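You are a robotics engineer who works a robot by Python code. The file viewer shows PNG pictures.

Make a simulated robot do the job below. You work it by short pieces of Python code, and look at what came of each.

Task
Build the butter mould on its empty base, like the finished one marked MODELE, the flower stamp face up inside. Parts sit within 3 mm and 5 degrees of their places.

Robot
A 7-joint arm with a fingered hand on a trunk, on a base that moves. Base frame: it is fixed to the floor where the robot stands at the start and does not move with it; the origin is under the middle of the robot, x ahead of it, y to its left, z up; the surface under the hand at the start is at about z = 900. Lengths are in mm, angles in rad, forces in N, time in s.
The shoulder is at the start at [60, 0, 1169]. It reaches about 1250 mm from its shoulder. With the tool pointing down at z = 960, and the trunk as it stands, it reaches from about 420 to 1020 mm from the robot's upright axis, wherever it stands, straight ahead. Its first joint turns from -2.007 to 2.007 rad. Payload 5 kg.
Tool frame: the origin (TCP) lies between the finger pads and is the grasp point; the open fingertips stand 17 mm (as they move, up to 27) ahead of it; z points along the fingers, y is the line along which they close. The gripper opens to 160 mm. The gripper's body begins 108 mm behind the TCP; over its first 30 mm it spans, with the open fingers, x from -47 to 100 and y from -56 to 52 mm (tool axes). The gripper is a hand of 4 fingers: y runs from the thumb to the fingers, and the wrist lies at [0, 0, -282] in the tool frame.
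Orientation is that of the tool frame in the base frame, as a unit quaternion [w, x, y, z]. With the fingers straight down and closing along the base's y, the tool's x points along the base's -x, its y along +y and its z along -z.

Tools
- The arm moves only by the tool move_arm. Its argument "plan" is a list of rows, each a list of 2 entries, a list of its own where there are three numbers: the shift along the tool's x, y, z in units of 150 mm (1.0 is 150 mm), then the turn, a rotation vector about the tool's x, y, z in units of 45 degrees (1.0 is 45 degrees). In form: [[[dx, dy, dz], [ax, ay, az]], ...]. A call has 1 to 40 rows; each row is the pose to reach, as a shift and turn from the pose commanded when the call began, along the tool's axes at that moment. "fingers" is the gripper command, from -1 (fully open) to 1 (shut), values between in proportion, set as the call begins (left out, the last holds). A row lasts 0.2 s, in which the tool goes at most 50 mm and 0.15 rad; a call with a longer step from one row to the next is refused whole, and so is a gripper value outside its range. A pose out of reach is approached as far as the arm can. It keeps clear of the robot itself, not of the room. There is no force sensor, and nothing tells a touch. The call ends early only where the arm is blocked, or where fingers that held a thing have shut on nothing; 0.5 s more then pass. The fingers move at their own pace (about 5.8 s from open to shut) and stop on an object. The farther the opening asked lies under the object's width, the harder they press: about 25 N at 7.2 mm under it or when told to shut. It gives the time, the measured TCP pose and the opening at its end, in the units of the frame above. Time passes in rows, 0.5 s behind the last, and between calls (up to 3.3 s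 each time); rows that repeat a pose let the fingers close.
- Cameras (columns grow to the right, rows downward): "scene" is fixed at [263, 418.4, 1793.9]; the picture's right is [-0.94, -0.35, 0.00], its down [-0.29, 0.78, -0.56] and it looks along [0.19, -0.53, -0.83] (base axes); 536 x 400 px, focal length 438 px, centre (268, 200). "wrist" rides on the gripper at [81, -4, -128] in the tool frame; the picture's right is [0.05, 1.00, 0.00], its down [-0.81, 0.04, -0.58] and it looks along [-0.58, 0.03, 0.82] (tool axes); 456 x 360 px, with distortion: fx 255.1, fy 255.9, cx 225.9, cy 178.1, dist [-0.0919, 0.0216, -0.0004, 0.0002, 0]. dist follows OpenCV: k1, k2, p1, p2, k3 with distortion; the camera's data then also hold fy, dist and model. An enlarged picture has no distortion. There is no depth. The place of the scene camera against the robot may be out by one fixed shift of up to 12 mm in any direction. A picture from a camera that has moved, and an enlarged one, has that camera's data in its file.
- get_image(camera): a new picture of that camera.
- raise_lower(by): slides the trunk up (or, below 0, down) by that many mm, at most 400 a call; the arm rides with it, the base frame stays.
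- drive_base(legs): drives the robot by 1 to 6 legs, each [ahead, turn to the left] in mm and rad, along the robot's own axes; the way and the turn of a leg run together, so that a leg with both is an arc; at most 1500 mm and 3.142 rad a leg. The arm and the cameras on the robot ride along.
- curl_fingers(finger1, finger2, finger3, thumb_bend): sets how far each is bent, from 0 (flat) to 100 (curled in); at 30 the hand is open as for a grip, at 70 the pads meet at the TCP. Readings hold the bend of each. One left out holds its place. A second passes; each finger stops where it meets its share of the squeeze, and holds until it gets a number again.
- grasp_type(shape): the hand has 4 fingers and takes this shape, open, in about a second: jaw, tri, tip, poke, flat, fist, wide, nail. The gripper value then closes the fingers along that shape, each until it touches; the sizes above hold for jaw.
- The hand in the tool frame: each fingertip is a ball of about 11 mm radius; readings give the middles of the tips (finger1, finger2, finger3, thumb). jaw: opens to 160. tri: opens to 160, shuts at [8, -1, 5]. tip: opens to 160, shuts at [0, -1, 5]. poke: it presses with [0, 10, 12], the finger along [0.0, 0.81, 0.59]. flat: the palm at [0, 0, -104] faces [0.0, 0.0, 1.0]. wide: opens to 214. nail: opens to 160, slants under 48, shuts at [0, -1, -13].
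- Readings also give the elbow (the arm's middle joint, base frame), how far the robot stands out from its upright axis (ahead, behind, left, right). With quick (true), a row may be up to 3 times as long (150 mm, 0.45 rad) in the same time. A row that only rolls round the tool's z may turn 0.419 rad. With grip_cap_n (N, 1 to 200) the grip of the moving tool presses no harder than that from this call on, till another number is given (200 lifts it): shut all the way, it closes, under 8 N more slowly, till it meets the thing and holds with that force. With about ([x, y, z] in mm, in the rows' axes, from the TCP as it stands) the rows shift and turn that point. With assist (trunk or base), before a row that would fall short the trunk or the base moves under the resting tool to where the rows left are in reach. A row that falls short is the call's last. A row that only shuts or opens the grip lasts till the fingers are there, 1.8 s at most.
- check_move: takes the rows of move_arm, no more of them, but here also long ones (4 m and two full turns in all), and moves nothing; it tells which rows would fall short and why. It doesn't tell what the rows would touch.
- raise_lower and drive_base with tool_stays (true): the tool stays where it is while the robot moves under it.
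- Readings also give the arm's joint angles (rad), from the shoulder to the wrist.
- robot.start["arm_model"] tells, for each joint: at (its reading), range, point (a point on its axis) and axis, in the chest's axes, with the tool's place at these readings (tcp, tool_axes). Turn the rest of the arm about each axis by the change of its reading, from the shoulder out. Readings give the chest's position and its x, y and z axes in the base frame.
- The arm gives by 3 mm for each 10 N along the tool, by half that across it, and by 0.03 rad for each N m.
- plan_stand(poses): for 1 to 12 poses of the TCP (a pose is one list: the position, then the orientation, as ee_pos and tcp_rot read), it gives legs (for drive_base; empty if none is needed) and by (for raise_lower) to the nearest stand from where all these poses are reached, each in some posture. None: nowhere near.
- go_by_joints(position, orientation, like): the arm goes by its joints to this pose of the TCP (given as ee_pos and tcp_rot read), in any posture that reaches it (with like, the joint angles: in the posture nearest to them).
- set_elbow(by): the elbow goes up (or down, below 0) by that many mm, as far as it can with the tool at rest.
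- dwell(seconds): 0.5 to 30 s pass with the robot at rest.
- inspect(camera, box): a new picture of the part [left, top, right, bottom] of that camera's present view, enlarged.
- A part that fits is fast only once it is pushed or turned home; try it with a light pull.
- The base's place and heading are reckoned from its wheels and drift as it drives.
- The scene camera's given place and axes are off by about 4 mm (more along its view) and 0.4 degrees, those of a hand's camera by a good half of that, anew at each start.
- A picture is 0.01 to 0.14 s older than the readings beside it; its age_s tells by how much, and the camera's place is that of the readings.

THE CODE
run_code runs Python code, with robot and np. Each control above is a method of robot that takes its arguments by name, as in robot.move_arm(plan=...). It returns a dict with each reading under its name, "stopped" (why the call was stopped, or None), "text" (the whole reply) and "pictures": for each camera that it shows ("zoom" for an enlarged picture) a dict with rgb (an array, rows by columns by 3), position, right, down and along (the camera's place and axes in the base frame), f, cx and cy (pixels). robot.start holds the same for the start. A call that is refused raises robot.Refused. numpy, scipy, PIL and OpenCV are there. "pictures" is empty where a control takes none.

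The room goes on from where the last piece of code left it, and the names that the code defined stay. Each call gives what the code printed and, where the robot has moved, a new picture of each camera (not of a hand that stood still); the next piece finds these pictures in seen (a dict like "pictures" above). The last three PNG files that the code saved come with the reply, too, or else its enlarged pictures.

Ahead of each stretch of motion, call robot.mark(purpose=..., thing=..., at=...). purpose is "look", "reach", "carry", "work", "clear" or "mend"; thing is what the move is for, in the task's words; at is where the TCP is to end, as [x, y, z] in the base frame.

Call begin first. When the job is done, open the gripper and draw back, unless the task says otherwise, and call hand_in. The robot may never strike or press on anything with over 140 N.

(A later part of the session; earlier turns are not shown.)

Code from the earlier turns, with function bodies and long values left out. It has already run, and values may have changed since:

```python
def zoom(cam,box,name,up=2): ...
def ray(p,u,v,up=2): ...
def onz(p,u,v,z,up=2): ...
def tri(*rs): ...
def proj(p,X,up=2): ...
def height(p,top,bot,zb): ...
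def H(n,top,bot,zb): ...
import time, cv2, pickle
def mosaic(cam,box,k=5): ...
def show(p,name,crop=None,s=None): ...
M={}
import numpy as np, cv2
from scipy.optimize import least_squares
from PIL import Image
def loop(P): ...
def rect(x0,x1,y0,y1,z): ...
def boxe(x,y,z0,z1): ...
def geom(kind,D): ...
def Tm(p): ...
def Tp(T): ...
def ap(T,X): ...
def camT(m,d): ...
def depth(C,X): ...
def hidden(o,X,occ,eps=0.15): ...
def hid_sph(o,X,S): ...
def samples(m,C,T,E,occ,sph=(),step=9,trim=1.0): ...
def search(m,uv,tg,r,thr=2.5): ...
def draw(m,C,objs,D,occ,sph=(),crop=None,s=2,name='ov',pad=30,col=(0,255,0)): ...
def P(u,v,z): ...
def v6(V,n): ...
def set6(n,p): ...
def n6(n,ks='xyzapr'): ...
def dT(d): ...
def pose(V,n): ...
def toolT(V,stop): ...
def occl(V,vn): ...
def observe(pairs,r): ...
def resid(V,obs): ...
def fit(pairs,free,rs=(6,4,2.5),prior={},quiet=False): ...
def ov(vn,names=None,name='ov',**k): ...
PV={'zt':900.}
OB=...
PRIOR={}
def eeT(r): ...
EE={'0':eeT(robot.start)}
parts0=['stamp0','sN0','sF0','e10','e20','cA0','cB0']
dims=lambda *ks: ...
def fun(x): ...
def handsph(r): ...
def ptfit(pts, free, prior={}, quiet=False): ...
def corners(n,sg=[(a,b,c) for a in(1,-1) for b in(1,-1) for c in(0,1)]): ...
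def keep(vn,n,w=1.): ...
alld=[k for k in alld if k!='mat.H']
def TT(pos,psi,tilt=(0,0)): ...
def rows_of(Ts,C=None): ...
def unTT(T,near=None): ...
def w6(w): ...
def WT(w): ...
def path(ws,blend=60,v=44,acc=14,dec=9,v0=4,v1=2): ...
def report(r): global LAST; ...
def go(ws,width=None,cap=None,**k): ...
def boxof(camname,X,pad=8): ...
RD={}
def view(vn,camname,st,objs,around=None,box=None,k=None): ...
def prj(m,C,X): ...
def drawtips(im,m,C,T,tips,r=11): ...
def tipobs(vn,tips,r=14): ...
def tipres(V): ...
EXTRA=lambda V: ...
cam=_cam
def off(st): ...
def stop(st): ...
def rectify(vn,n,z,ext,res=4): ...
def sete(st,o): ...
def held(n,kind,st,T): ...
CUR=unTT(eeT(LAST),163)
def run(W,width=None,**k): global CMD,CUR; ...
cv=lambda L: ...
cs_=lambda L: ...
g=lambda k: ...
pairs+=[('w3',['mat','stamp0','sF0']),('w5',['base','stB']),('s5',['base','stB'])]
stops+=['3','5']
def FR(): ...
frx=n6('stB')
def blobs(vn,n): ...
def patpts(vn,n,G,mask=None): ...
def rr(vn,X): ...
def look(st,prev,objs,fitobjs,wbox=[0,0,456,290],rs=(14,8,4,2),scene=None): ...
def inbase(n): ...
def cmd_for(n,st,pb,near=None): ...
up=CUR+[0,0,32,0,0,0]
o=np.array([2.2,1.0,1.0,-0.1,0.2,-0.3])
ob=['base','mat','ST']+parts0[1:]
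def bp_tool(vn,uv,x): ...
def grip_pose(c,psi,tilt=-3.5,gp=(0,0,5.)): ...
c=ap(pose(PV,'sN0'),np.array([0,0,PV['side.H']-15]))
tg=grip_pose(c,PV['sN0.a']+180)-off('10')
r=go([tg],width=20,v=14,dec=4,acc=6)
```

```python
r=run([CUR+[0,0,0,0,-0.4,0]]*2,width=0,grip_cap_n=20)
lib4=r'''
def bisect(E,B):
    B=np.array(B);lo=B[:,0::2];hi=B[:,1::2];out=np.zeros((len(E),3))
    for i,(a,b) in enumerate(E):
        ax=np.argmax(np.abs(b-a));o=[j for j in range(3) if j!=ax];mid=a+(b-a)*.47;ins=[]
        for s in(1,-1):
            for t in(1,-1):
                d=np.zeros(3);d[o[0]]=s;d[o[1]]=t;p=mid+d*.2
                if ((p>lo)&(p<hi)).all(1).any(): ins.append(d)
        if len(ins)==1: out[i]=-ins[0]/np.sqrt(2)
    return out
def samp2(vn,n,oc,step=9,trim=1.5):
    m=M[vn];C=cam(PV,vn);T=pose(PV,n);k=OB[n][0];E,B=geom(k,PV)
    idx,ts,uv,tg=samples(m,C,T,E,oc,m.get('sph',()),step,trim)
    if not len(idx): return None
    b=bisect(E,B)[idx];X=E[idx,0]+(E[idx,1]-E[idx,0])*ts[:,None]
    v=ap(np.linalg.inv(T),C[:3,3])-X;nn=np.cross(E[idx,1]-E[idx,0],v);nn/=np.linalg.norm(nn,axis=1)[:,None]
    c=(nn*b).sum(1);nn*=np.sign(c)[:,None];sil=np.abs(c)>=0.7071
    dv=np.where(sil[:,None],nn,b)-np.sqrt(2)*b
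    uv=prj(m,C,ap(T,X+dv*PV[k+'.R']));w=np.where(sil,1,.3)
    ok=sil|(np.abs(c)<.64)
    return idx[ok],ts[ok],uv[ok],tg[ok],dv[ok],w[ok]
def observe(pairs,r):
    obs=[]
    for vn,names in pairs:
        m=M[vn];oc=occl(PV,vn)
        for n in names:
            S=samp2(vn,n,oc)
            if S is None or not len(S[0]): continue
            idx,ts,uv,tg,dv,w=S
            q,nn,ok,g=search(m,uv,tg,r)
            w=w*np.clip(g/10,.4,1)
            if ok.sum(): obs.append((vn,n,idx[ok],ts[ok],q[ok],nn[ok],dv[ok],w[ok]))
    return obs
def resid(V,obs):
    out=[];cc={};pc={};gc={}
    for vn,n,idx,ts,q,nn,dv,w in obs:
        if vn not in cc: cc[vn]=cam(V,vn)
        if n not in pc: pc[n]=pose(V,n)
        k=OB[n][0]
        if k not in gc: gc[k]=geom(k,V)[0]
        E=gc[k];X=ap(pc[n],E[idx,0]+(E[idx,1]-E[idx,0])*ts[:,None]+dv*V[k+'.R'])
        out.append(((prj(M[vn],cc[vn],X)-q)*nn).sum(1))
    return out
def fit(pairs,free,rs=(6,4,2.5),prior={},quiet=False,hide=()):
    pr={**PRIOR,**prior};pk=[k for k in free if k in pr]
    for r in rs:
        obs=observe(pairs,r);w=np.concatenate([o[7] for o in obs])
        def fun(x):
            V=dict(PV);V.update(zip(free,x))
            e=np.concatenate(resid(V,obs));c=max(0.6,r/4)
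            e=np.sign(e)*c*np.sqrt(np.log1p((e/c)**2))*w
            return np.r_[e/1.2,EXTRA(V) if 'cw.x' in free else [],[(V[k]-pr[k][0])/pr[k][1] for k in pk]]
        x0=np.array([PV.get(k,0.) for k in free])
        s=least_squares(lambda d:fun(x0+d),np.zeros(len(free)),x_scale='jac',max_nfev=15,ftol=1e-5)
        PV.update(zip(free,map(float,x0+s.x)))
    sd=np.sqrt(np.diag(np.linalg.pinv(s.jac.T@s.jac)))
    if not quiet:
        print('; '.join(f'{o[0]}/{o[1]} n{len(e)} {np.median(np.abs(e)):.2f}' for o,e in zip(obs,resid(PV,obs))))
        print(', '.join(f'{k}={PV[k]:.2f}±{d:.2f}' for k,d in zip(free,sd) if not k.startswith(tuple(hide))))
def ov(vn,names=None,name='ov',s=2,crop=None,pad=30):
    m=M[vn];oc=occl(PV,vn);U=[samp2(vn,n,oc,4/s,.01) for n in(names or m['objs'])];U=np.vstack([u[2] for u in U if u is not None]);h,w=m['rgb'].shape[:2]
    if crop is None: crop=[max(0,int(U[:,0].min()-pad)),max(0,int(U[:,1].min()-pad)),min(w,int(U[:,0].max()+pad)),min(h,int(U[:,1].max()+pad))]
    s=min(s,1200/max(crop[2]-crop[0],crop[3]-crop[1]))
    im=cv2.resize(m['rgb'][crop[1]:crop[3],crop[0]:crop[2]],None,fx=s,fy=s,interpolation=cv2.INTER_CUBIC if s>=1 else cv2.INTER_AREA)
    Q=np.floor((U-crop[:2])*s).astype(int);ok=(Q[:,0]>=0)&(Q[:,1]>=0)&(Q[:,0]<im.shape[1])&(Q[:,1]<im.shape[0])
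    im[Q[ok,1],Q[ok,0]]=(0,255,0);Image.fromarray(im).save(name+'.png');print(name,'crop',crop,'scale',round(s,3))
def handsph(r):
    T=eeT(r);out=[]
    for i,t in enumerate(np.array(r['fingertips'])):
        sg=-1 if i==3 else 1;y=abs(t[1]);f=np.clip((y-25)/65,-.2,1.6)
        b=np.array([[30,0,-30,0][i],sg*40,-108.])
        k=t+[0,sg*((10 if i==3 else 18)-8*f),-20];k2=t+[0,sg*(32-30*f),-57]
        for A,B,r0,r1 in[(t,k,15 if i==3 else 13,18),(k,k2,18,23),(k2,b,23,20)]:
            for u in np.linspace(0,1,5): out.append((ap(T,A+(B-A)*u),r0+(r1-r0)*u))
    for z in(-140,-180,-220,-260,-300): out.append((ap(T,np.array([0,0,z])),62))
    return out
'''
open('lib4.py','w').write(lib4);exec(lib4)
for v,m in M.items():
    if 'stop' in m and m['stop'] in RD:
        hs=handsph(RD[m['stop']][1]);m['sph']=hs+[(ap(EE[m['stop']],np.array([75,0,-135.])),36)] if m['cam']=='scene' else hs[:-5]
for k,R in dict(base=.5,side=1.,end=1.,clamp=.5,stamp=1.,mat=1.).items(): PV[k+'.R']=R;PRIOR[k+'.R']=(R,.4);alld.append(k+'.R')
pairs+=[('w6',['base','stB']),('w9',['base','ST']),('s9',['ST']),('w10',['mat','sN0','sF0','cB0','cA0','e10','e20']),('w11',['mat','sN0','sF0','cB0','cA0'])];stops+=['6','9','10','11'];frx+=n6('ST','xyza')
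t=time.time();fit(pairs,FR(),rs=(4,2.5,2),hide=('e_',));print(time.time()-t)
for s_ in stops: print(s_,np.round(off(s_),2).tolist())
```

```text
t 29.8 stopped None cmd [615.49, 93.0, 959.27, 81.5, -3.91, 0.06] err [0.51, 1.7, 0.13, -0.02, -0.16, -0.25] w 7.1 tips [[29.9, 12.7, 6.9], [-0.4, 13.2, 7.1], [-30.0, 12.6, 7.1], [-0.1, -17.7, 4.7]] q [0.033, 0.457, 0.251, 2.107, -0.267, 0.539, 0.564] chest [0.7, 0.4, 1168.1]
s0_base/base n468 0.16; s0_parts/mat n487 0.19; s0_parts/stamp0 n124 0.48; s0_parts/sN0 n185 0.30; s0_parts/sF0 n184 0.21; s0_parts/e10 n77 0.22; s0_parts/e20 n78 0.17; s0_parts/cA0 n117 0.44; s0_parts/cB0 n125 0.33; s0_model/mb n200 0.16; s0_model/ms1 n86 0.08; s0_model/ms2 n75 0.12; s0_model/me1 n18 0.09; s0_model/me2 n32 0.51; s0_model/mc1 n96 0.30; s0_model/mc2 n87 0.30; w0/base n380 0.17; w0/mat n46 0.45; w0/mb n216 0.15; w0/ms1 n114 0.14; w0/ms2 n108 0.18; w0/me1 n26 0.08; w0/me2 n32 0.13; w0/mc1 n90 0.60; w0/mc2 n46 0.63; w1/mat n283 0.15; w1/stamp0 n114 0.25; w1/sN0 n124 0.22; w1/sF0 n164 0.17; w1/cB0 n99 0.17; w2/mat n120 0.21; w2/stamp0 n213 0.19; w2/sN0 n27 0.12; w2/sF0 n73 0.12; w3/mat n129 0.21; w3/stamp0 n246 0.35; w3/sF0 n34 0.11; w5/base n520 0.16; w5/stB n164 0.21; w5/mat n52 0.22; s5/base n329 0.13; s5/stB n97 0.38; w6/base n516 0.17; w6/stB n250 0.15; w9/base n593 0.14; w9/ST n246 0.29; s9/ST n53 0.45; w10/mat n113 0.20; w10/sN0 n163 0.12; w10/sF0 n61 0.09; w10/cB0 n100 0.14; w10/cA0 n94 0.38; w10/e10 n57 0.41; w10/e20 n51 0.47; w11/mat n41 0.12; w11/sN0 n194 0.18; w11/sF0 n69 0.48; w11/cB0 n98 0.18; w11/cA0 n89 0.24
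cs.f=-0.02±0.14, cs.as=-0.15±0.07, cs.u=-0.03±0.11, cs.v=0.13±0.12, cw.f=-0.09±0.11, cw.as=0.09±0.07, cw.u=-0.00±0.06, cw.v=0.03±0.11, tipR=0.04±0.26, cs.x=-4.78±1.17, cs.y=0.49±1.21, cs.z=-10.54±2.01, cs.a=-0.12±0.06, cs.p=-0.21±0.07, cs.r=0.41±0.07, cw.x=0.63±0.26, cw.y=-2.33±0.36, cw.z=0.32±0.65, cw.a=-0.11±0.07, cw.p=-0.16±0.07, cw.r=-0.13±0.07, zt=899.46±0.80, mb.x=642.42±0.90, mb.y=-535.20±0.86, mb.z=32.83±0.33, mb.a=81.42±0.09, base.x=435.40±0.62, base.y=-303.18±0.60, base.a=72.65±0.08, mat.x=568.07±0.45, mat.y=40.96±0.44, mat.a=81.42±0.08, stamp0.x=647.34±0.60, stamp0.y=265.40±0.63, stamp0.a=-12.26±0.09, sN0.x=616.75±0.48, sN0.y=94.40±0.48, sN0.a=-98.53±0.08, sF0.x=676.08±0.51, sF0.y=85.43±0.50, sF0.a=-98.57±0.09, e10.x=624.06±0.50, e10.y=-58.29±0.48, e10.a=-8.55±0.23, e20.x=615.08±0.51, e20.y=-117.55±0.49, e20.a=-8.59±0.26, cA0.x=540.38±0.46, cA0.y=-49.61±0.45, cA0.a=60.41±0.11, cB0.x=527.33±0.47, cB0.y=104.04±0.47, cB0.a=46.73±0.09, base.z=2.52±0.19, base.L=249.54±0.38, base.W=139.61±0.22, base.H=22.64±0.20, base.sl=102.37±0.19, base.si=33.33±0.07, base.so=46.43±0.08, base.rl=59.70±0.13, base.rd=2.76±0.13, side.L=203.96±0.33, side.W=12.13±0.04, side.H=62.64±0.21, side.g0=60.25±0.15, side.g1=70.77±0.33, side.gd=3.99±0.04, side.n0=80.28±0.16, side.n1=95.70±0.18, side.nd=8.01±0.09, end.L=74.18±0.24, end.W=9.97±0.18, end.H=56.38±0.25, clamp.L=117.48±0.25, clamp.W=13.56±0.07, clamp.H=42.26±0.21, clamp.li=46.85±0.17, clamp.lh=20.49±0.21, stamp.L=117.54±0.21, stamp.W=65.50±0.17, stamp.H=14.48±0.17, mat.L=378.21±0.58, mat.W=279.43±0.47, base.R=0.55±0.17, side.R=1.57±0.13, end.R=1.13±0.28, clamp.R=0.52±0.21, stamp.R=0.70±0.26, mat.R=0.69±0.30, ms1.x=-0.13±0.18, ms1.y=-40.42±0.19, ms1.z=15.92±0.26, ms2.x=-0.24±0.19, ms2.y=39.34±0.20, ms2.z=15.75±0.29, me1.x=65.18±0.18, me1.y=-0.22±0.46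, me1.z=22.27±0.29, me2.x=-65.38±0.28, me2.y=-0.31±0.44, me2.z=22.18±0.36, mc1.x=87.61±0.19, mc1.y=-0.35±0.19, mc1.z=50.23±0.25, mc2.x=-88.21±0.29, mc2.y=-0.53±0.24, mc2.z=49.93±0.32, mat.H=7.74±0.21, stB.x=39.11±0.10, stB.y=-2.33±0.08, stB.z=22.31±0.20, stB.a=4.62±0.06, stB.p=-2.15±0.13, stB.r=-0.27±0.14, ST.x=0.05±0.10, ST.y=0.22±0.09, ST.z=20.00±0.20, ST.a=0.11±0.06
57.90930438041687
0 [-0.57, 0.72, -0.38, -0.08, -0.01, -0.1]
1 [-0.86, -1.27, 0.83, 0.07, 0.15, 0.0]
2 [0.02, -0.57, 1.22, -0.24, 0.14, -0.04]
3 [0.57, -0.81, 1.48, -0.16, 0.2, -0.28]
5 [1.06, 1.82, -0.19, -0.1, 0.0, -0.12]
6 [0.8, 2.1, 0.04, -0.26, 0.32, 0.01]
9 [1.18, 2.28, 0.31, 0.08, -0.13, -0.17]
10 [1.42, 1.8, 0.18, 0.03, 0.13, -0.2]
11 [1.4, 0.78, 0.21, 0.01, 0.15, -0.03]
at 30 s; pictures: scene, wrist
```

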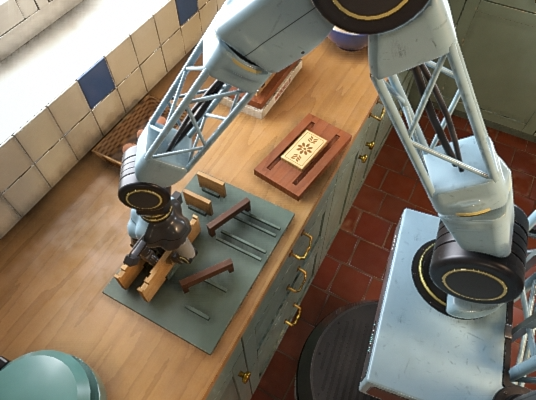

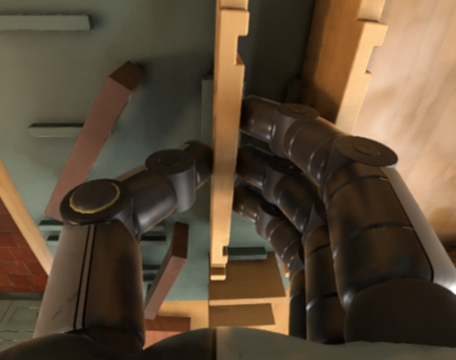

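```python
stop('12');sete('12',off('11'))
held('n12','side','12',np.linalg.inv(toolT(PV,'12'))@pose(PV,'sN0'))
ob=['base','mat','ST','sF0','e10','e20','cA0','cB0']
look('12','11',ob+['n12'],['mat','sF0','cB0','cA0'],rs=(6,3,2),wbox=[0,0,456,300])
fit([('w12',['n12'])],n6('n12'),rs=(10,5,2))
print(np.round(Tp(pose(PV,'n12')),2))
tg=cmd_for('n12','12',[0,39.9,43,180,0,0]);print(tg)
robot.mark(purpose='carry',thing='long side of the butter mould',at=(tg[:3]-[0,0,28]).round().tolist())
a=CUR.copy();a[2]=1056;b=tg.copy();b[2]=1052
r=go([a,b,tg],blend=[35,35],v=38,acc=8,v0=3,dec=7)
stop('13');sete('13',off('12'));held('n13','side','13',Tm(v6(PV,'n12')))
look('13','12',ob+['n13'],['base','ST'],scene=['base','n13'],wbox=[0,0,456,300])
fit([('w13',['n13']),('s13',['n13'])],n6('n13'),rs=(10,5,3,2));print(inbase('n13'))
ov('w13',None,'a',s=1.5);ov('s13',['base','n13','ST'],'b')
```

```text
w12/mat n48 0.15; w12/sF0 n66 0.23; w12/cB0 n100 0.12; w12/cA0 n81 0.14
e_12.x=-0.54±0.09, e_12.y=1.21±0.07, e_12.z=-0.24±0.11, e_12.a=0.00±0.04, e_12.p=0.04±0.04, e_12.r=-0.03±0.03
off [1.6, 0.99, 0.46, 0.01, -0.16, -0.2]
w12/n12 n183 0.09
n12.x=0.58±0.37, n12.y=-4.29±0.04, n12.z=52.08±0.50, n12.a=-179.95±0.02, n12.p=-0.22±0.30, n12.r=176.86±0.07
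[616.6  94.5 907.5 -98.5   0.1   0.9]
[ 397.  -293.1  996.7   72.7   -3.    -0. ]
21 rows
t 34.4 stopped None cmd [396.97, -293.05, 996.75, 72.68, -2.98, -0.02] err [2.23, 0.45, 0.75, -0.34, -0.02, 0.24] w 6.1 tips [[29.9, 12.7, 6.9], [0.1, 13.0, 5.6], [-30.0, 12.6, 7.1], [0.1, -17.0, 4.1]] q [0.759, 0.222, 0.035, 2.358, 0.031, 0.515, -0.447] chest [0.7, 0.4, 1168.7]
w13/base n220 0.46; w13/ST n71 0.32
e_13.x=0.80±0.11, e_13.y=-1.25±0.15, e_13.z=0.23±0.14, e_13.a=-0.18±0.10, e_13.p=-0.04±0.08, e_13.r=-0.14±0.05
off [1.29, 1.59, 0.46, -0.2, -0.2, 0.19]
w13/n13 n168 0.23; s13/n13 n108 0.45
n13.x=1.88±0.23, n13.y=-4.73±0.04, n13.z=50.80±0.19, n13.a=-179.97±0.03, n13.p=-0.39±0.11, n13.r=175.52±0.05
[2.14, 40.85, 44.26, 179.82, 0.56, -1.31]
a crop [569, 0, 1280, 925] scale 1.297
b crop [43, 106, 693, 614] scale 1.846
at 34 s; pictures: scene, wrist, a.png, b.png
```

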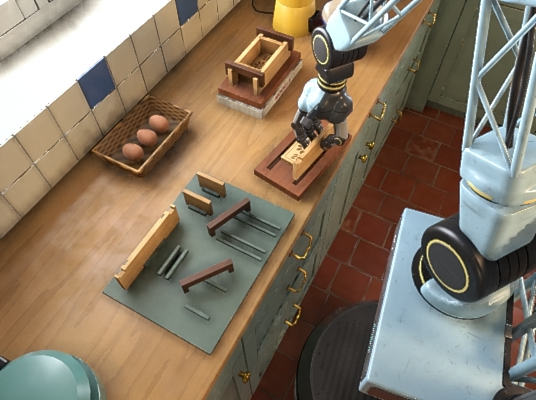

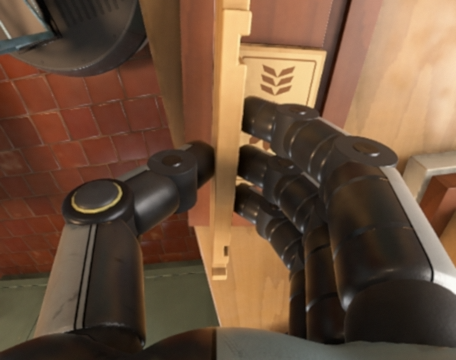

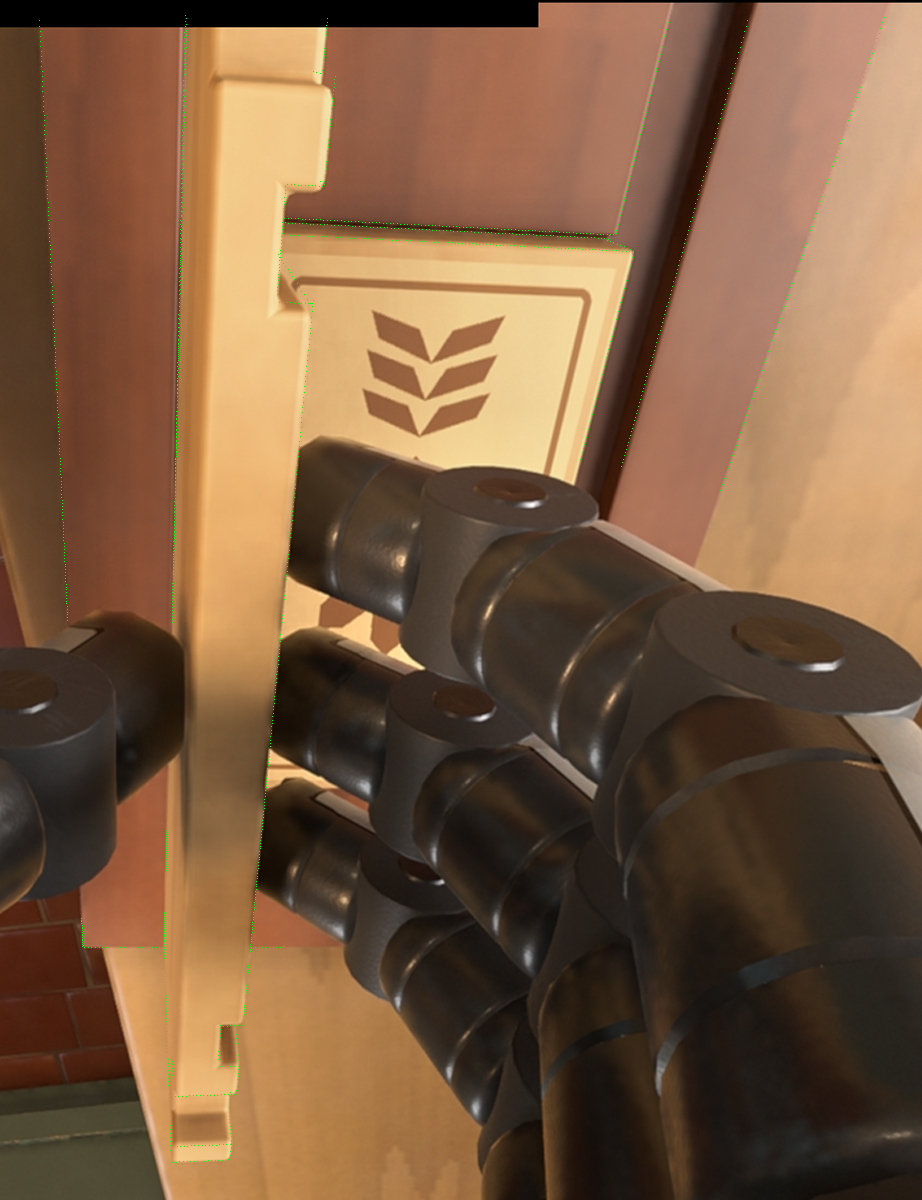

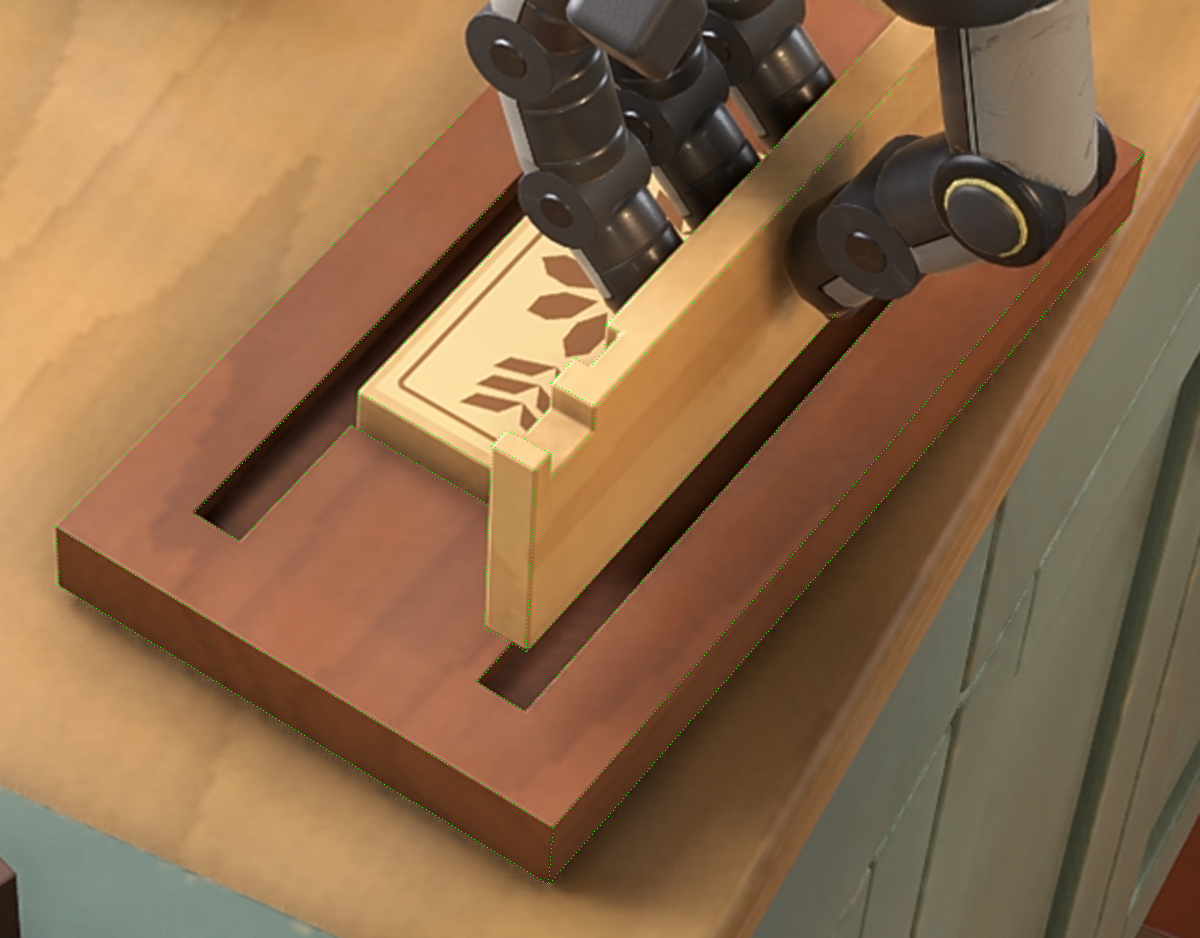

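```python
def EXTRA(V):
    o=[np.concatenate(tipres(V))/1.5]
    for s_ in stops:
        c=v6(V,'oA' if int(s_)<5 else 'oB')[:3]
        o.append((toolT(V,s_)[:3,3]-RD[s_][0][:3]-c)/np.array([.4,.4,.4]))
    for a,b in SAME: o.append((v6(V,a)-v6(V,b))[[0,2,4]]/np.array([.15,.3,.15]))
    return np.concatenate(o)
SAME=[('n12','n13')]
set6('oB',[1.3,1.7,.2])
pairs+=[('w12',['mat','n12','sF0','cB0','cA0']),('w13',['base','ST','n13']),('s13',['base','ST','n13'])];stops+=['12','13'];frx+=n6('n12')+n6('n13')+n6('oA','xyz')+n6('oB','xyz')
t=time.time();fit(pairs,FR(),rs=(3,2),hide=('e_','m','c','e1','e2'));print(time.time()-t,v6(PV,'cs'),v6(PV,'cw'),PV['mat.H'])
for s_ in stops: print(s_,np.round(off(s_),2).tolist())
print(inbase('n13'))
ov('s13',['base','n13','ST'],'a',s=6,crop=[270,260,420,510]);ov('w13',None,'b',s=4,crop=[680,0,900,290]);ov('w13',None,'c',s=5,crop=[620,690,820,910])
```

```text
s0_base/base n467 0.14; s0_parts/mat n487 0.18; s0_parts/stamp0 n130 0.45; s0_parts/sN0 n184 0.27; s0_parts/sF0 n185 0.22; s0_parts/e10 n77 0.22; s0_parts/e20 n78 0.17; s0_parts/cA0 n116 0.34; s0_parts/cB0 n125 0.32; s0_model/mb n200 0.19; s0_model/ms1 n87 0.08; s0_model/ms2 n75 0.06; s0_model/me1 n17 0.09; s0_model/me2 n32 0.54; s0_model/mc1 n96 0.38; s0_model/mc2 n87 0.26; w0/base n381 0.23; w0/mat n45 0.36; w0/mb n214 0.14; w0/ms1 n114 0.15; w0/ms2 n106 0.19; w0/me1 n26 0.10; w0/me2 n32 0.16; w0/mc1 n90 0.58; w0/mc2 n49 0.68; w1/mat n283 0.15; w1/stamp0 n114 0.24; w1/sN0 n124 0.24; w1/sF0 n164 0.19; w1/cB0 n98 0.13; w2/mat n120 0.21; w2/stamp0 n213 0.17; w2/sN0 n27 0.10; w2/sF0 n73 0.17; w3/mat n129 0.22; w3/stamp0 n246 0.33; w3/sF0 n35 0.19; w5/base n522 0.19; w5/stB n163 0.22; w5/mat n51 0.19; s5/base n328 0.12; s5/stB n96 0.41; w6/base n519 0.17; w6/stB n246 0.16; w9/base n593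 0.15; w9/ST n238 0.30; s9/ST n53 0.53; w10/mat n115 0.18; w10/sN0 n163 0.10; w10/sF0 n61 0.09; w10/cB0 n102 0.15; w10/cA0 n93 0.42; w10/e10 n57 0.41; w10/e20 n51 0.49; w11/mat n40 0.12; w11/sN0 n194 0.17; w11/sF0 n70 0.38; w11/cB0 n99 0.15; w11/cA0 n88 0.29; w12/mat n50 0.14; w12/n12 n184 0.09; w12/sF0 n68 0.19; w12/cB0 n98 0.12; w12/cA0 n78 0.23; w13/base n204 0.46; w13/ST n70 0.17; w13/n13 n168 0.16; s13/base n288 0.14; s13/ST n24 0.32; s13/n13 n108 0.31
tipR=0.00±0.25, zt=899.15±0.67, base.x=435.50±0.43, base.y=-303.72±0.41, base.a=72.71±0.04, stamp0.x=647.10±0.41, stamp0.y=265.97±0.42, stamp0.a=-12.19±0.06, sN0.x=616.65±0.39, sN0.y=94.69±0.39, sN0.a=-98.47±0.04, sF0.x=676.09±0.39, sF0.y=85.77±0.39, sF0.a=-98.49±0.05, base.z=2.47±0.18, base.L=250.03±0.18, base.W=139.83±0.11, base.H=22.89±0.19, base.sl=102.51±0.12, base.si=33.47±0.05, base.so=46.46±0.05, base.rl=59.75±0.08, base.rd=2.79±0.13, side.L=204.27±0.18, side.W=12.16±0.04, side.H=62.70±0.18, side.g0=60.20±0.11, side.g1=70.84±0.32, side.gd=4.00±0.03, side.n0=80.41±0.10, side.n1=95.84±0.12, side.nd=8.03±0.08, end.L=74.29±0.22, end.W=10.00±0.18, end.H=56.49±0.23, stamp.L=117.73±0.13, stamp.W=65.58±0.14, stamp.H=14.39±0.17, base.R=0.76±0.16, side.R=1.60±0.13, end.R=1.14±0.28, stamp.R=0.59±0.25, stB.x=39.19±0.08, stB.y=-2.35±0.07, stB.z=22.51±0.18, stB.a=4.63±0.06, stB.p=-2.15±0.13, stB.r=-0.30±0.14, ST.x=0.13±0.08, ST.y=0.16±0.07, ST.z=20.20±0.19, ST.a=0.06±0.05, n12.x=0.90±0.30, n12.y=-4.20±0.14, n12.z=51.88±0.62, n12.a=-180.02±0.06, n12.p=-0.30±0.17, n12.r=176.89±0.08, n13.x=0.91±0.31, n13.y=-4.67±0.14, n13.z=51.74±0.61, n13.a=-180.02±0.06, n13.p=-0.24±0.15, n13.r=175.43±0.08, oA.x=-0.19±0.46, oA.y=-0.29±0.47, oA.z=0.86±0.43, oB.x=1.24±0.41, oB.y=1.43±0.42, oB.z=0.20±0.40
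43.895426750183105 [ -3.9   0.8 -11.8  -0.1  -0.3   0.4] [ 0.7 -2.3  0.1 -0.1 -0.1 -0.2] 7.829205384365851
0 [-0.16, -0.1, 0.22, -0.09, -0.01, -0.07]
1 [-0.88, -0.79, 0.93, 0.08, 0.13, 0.03]
2 [-0.12, -0.02, 1.08, -0.24, 0.14, -0.04]
3 [0.42, -0.25, 1.24, -0.16, 0.21, -0.28]
5 [1.2, 1.24, -0.14, -0.11, 0.02, -0.11]
6 [0.89, 1.55, -0.05, -0.27, 0.31, 0.03]
9 [1.3, 1.73, 0.26, 0.08, -0.1, -0.17]
10 [1.21, 2.05, 0.2, 0.03, 0.12, -0.21]
11 [1.2, 1.08, 0.09, 0.01, 0.15, -0.05]
12 [1.38, 1.26, 0.37, 0.01, -0.18, -0.21]
13 [1.46, 1.11, 0.65, -0.28, -0.05, 0.17]
[1.28, 40.81, 43.88, 179.72, 0.39, -1.55]
a crop [270, 260, 420, 510] scale 4.8
b crop [680, 0, 900, 290] scale 4
c crop [620, 690, 820, 910] scale 5
at 34 s; pictures: a.png, b.png, c.png
```

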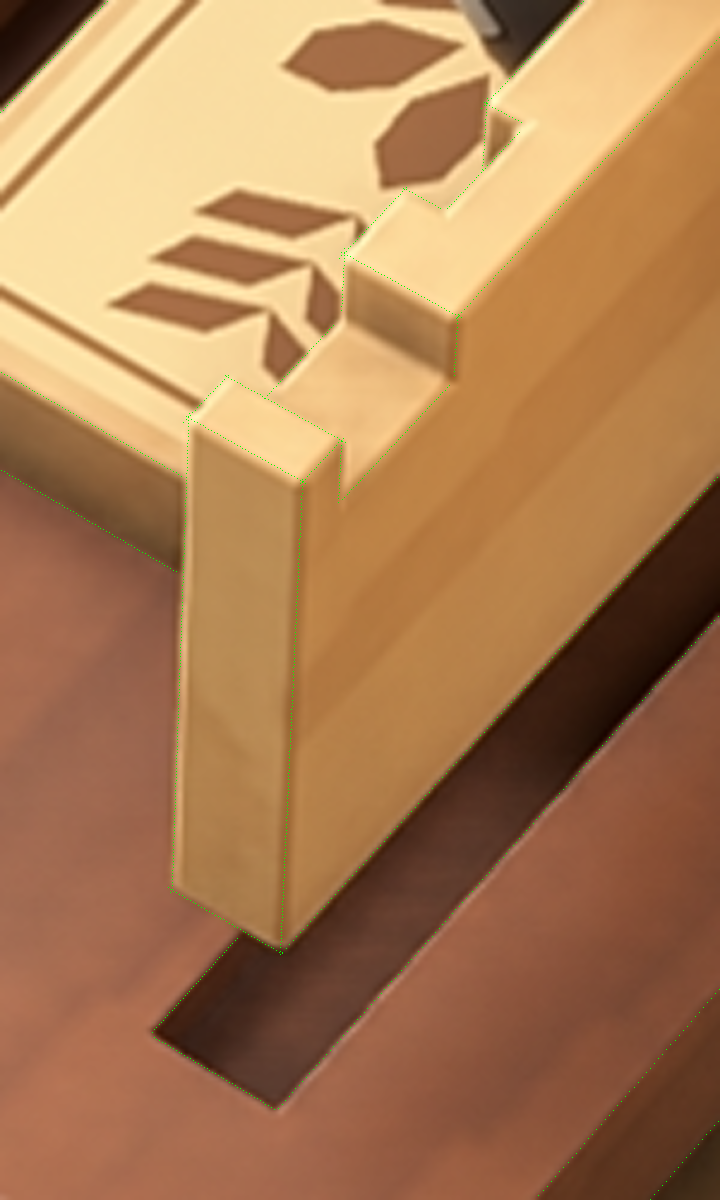

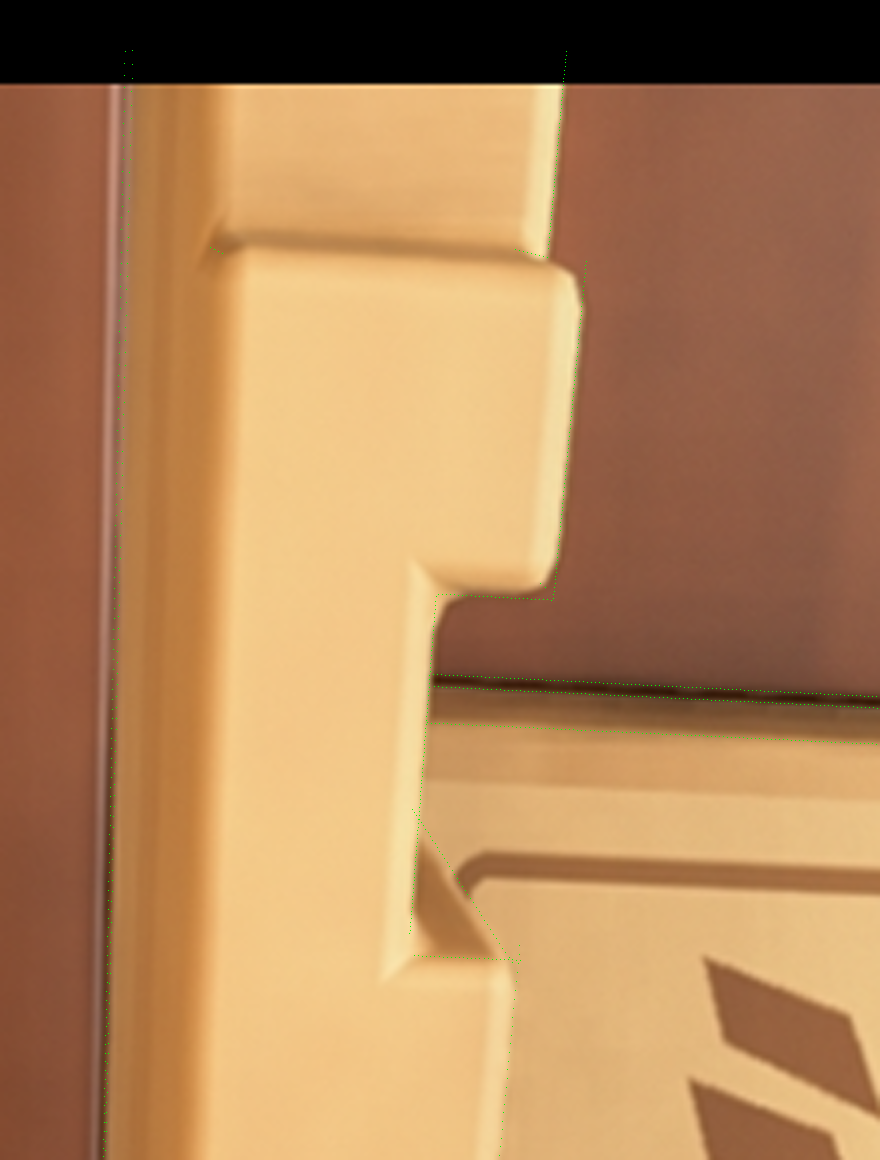

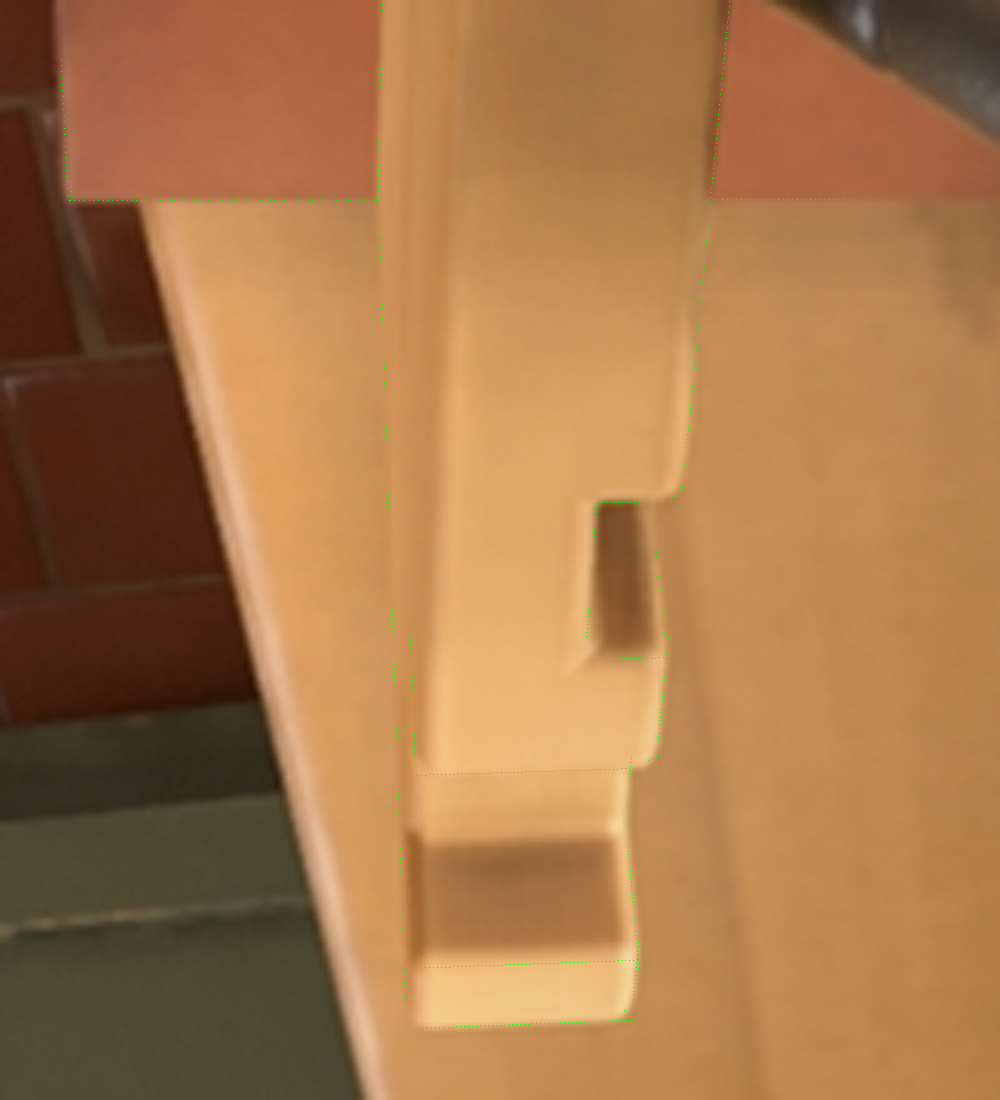

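```python
tg=cmd_for('n13','13',[0,40.0,25.6,180,0,0]);print(tg)
W_=[tg+[0,0,h,0,0,0] for h in(14.5,10,5,1.5,0)];W_[0]=W_[0]*.7+(CUR*.3)
r=run(W_)
def look2(st,prev,n,nprev,objs,fo=('base','ST'),rs=(5,3,2),keep=True):
    stop(st);sete(st,off(prev));held(n,OB[nprev][0],st,Tm(v6(PV,nprev)))
    view('w'+st,'wrist',st,objs+[n],box=[0,0,456,300]);view('s'+st,'scene',st,objs+[n],around=['base',n])
    fit([('w'+st,[n])],n6(n),rs=rs,prior={k:(PV[k],.5) for k in n6(n,'xzp')},quiet=True)
    fit([('w'+st,list(fo)),('s'+st,[n])],n6('e_'+st),rs=rs,quiet=True)
    pr={n+'.'+k:(PV[nprev+'.'+k],s) for k,s in zip('xzp',(.15,.2,.15))} if keep else {}
    fit([('w'+st,list(fo)+[n]),('s'+st,[n])],n6('e_'+st)+n6(n),rs=(3,2),prior=pr)
    print('off',np.round(off(st),2).tolist(),'in base',inbase(n))
look2('14','13','n14','n13',ob)
ov('s14',['base','n14','ST'],'a',s=2);ov('w14',None,'b',s=2,crop=[560,0,1160,600])
p=M['s14'];u=prj(p,cam(PV,'s14'),ap(pose(PV,'base'),np.array([100,40,24.]))).astype(int);show(p,'c',[u[0]-60,u[1]-70,u[0]+70,u[1]+40],7)
```

```text
[ 396.1 -293.8  978.5   73.    -4.5   -0.4]
t 35.5 stopped None cmd [396.14, -293.76, 978.51, 72.97, -4.52, -0.41] err [0.76, 1.36, 1.79, 0.11, -0.04, 0.02] w 6.1 tips [[29.9, 12.7, 6.9], [0.1, 13.0, 5.6], [-30.0, 12.6, 7.1], [0.1, -17.0, 4.1]] q [0.764, 0.246, 0.038, 2.388, 0.038, 0.435, -0.468] chest [0.6, 0.2, 1168.7]
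w14/base n223 0.43; w14/ST n78 0.22; w14/n14 n170 0.09; s14/n14 n96 0.30
e_14.x=0.23±0.08, e_14.y=0.22±0.08, e_14.z=1.00±0.12, e_14.a=0.04±0.07, e_14.p=-0.10±0.06, e_14.r=0.17±0.04, n14.x=0.91±0.12, n14.y=-4.73±0.04, n14.z=51.69±0.13, n14.a=179.99±0.02, n14.p=-0.27±0.09, n14.r=175.37±0.04
off [1.11, 1.49, 0.81, -0.07, 0.0, -0.07] in base [0.03, 40.56, 25.79, -179.8, -0.21, -0.1]
a crop [43, 145, 693, 614] scale 1.846
b crop [560, 0, 1160, 600] scale 2
c (110, 130, 3) scale 7
at 36 s; pictures: scene, wrist, a.png, b.png, c.png
```

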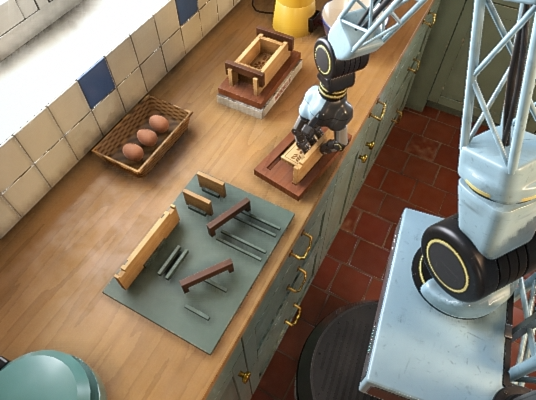

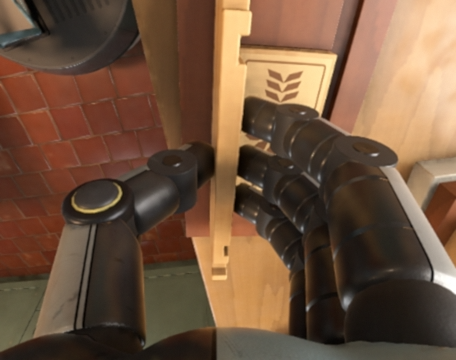

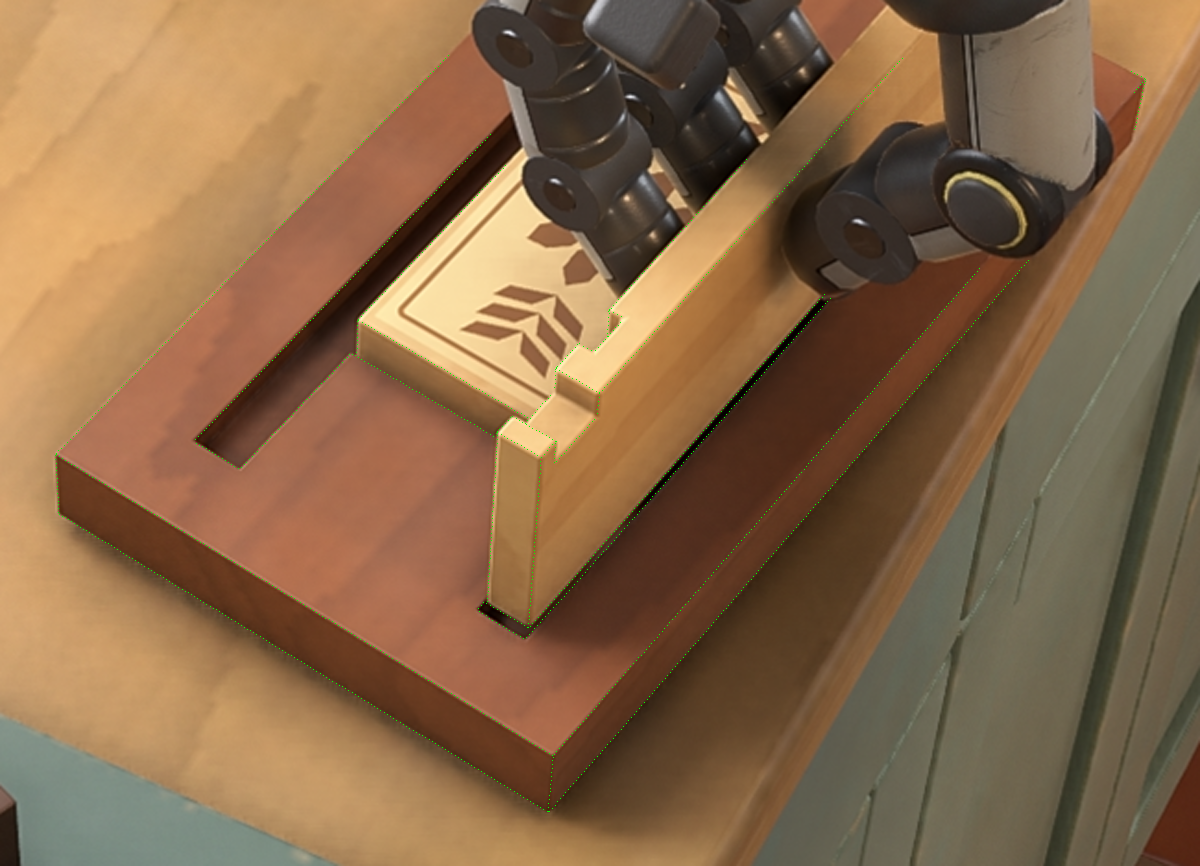

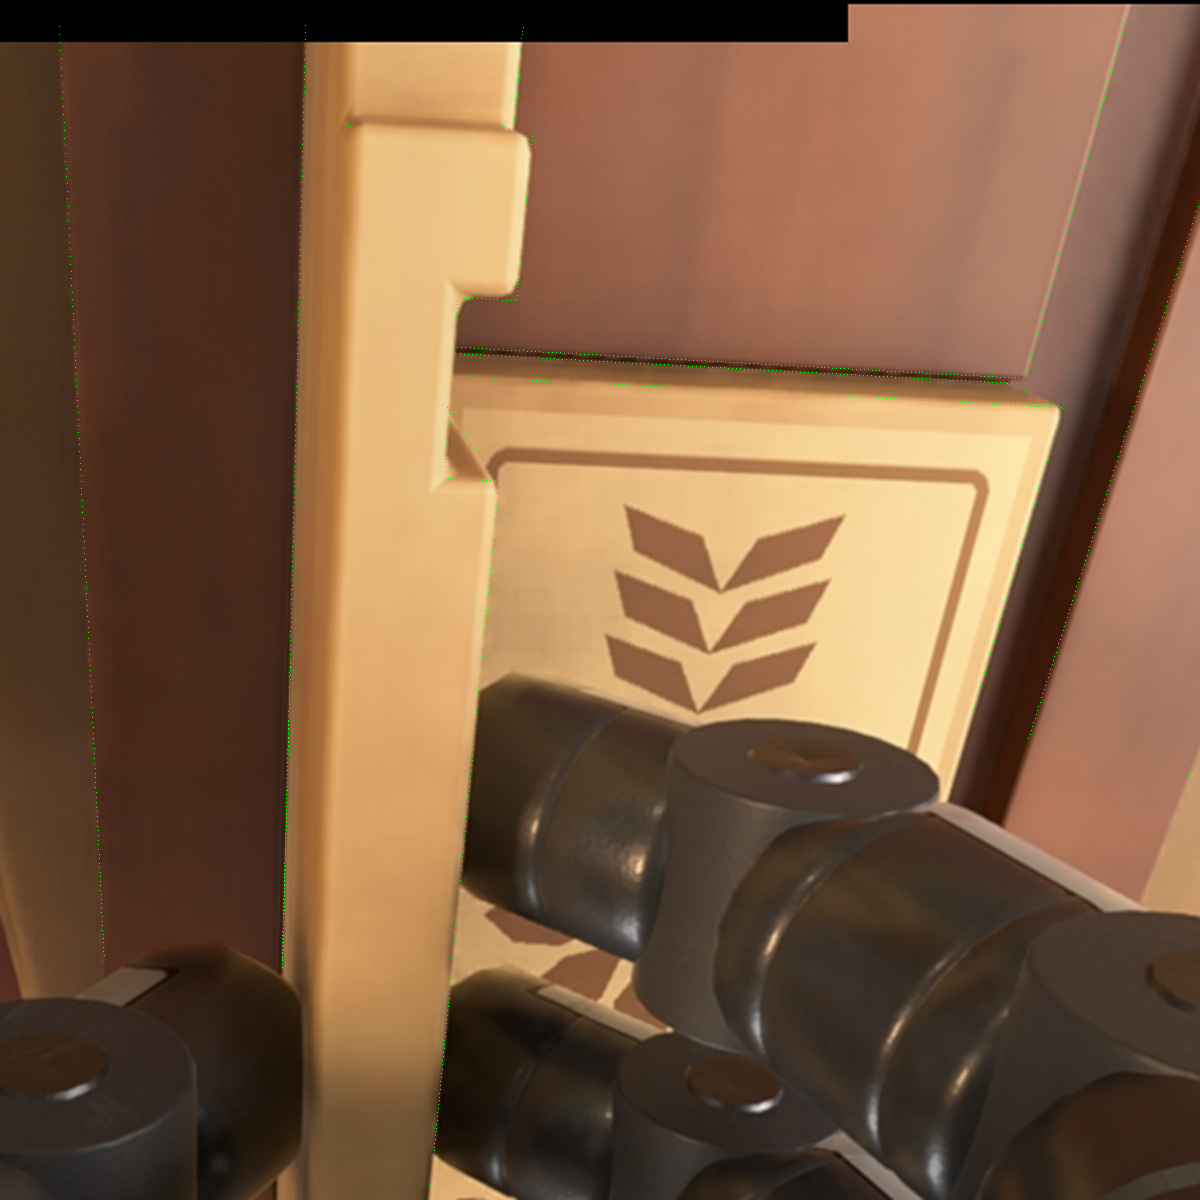

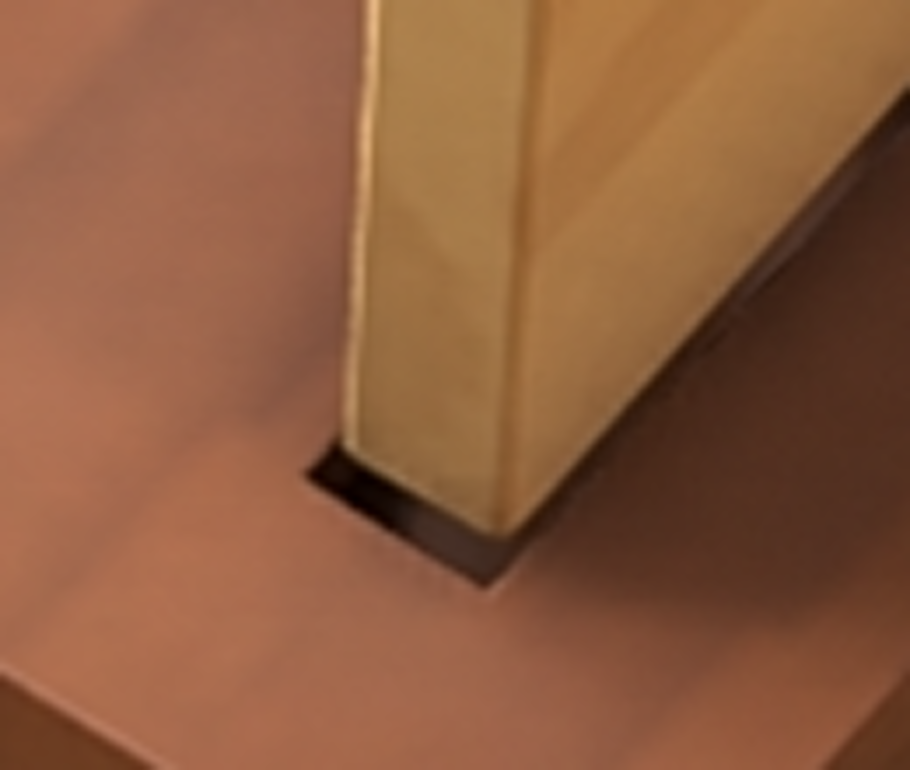

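```python
tg=cmd_for('n14','14',[0.15,39.95,19,180,0,0]);print(tg)
r=run([tg+[0,0,h,0,0,0] for h in(6,5,3,0)])
look2('15','14','n15','n14',ob)
def closeup(vn,X,name,w=70,h=60,s=7):
    p=M[vn];u=prj(p,cam(PV,vn),ap(pose(PV,'base'),np.array(X,float))).astype(int);show(p,name,[u[0]-w,u[1]-h,u[0]+w,u[1]+h],s)
ov('s15',['base','n15','ST'],'a',s=2);closeup('s15',[100,40,28],'c')
```

```text
[ 396.6 -294.   971.7   72.8   -4.6   -0.2]
t 36.7 stopped None cmd [396.61, -293.98, 971.72, 72.76, -4.63, -0.2] err [1.09, 1.18, -0.12, -0.1, -0.08, 0.01] w 6.1 tips [[29.9, 12.7, 6.9], [0.1, 13.0, 5.6], [-30.0, 12.6, 7.1], [0.1, -17.0, 4.1]] q [0.77, 0.262, 0.04, 2.391, 0.049, 0.412, -0.473] chest [0.7, 0.1, 1168.7]
w15/base n245 0.23; w15/ST n78 0.22; w15/n15 n173 0.07; s15/n15 n61 0.41
e_15.x=0.19±0.06, e_15.y=-0.41±0.07, e_15.z=-0.82±0.12, e_15.a=-0.01±0.07, e_15.p=0.16±0.06, e_15.r=-0.00±0.03, n15.x=0.88±0.12, n15.y=-4.73±0.04, n15.z=51.67±0.15, n15.a=179.96±0.02, n15.p=-0.32±0.11, n15.r=175.36±0.05
off [0.69, 1.51, 0.67, -0.09, -0.08, 0.17] in base [0.23, 40.28, 18.88, -179.98, 0.29, 0.07]
a crop [43, 149, 693, 614] scale 1.846
c (120, 140, 3) scale 7
at 37 s; pictures: scene, wrist, a.png, c.png
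```

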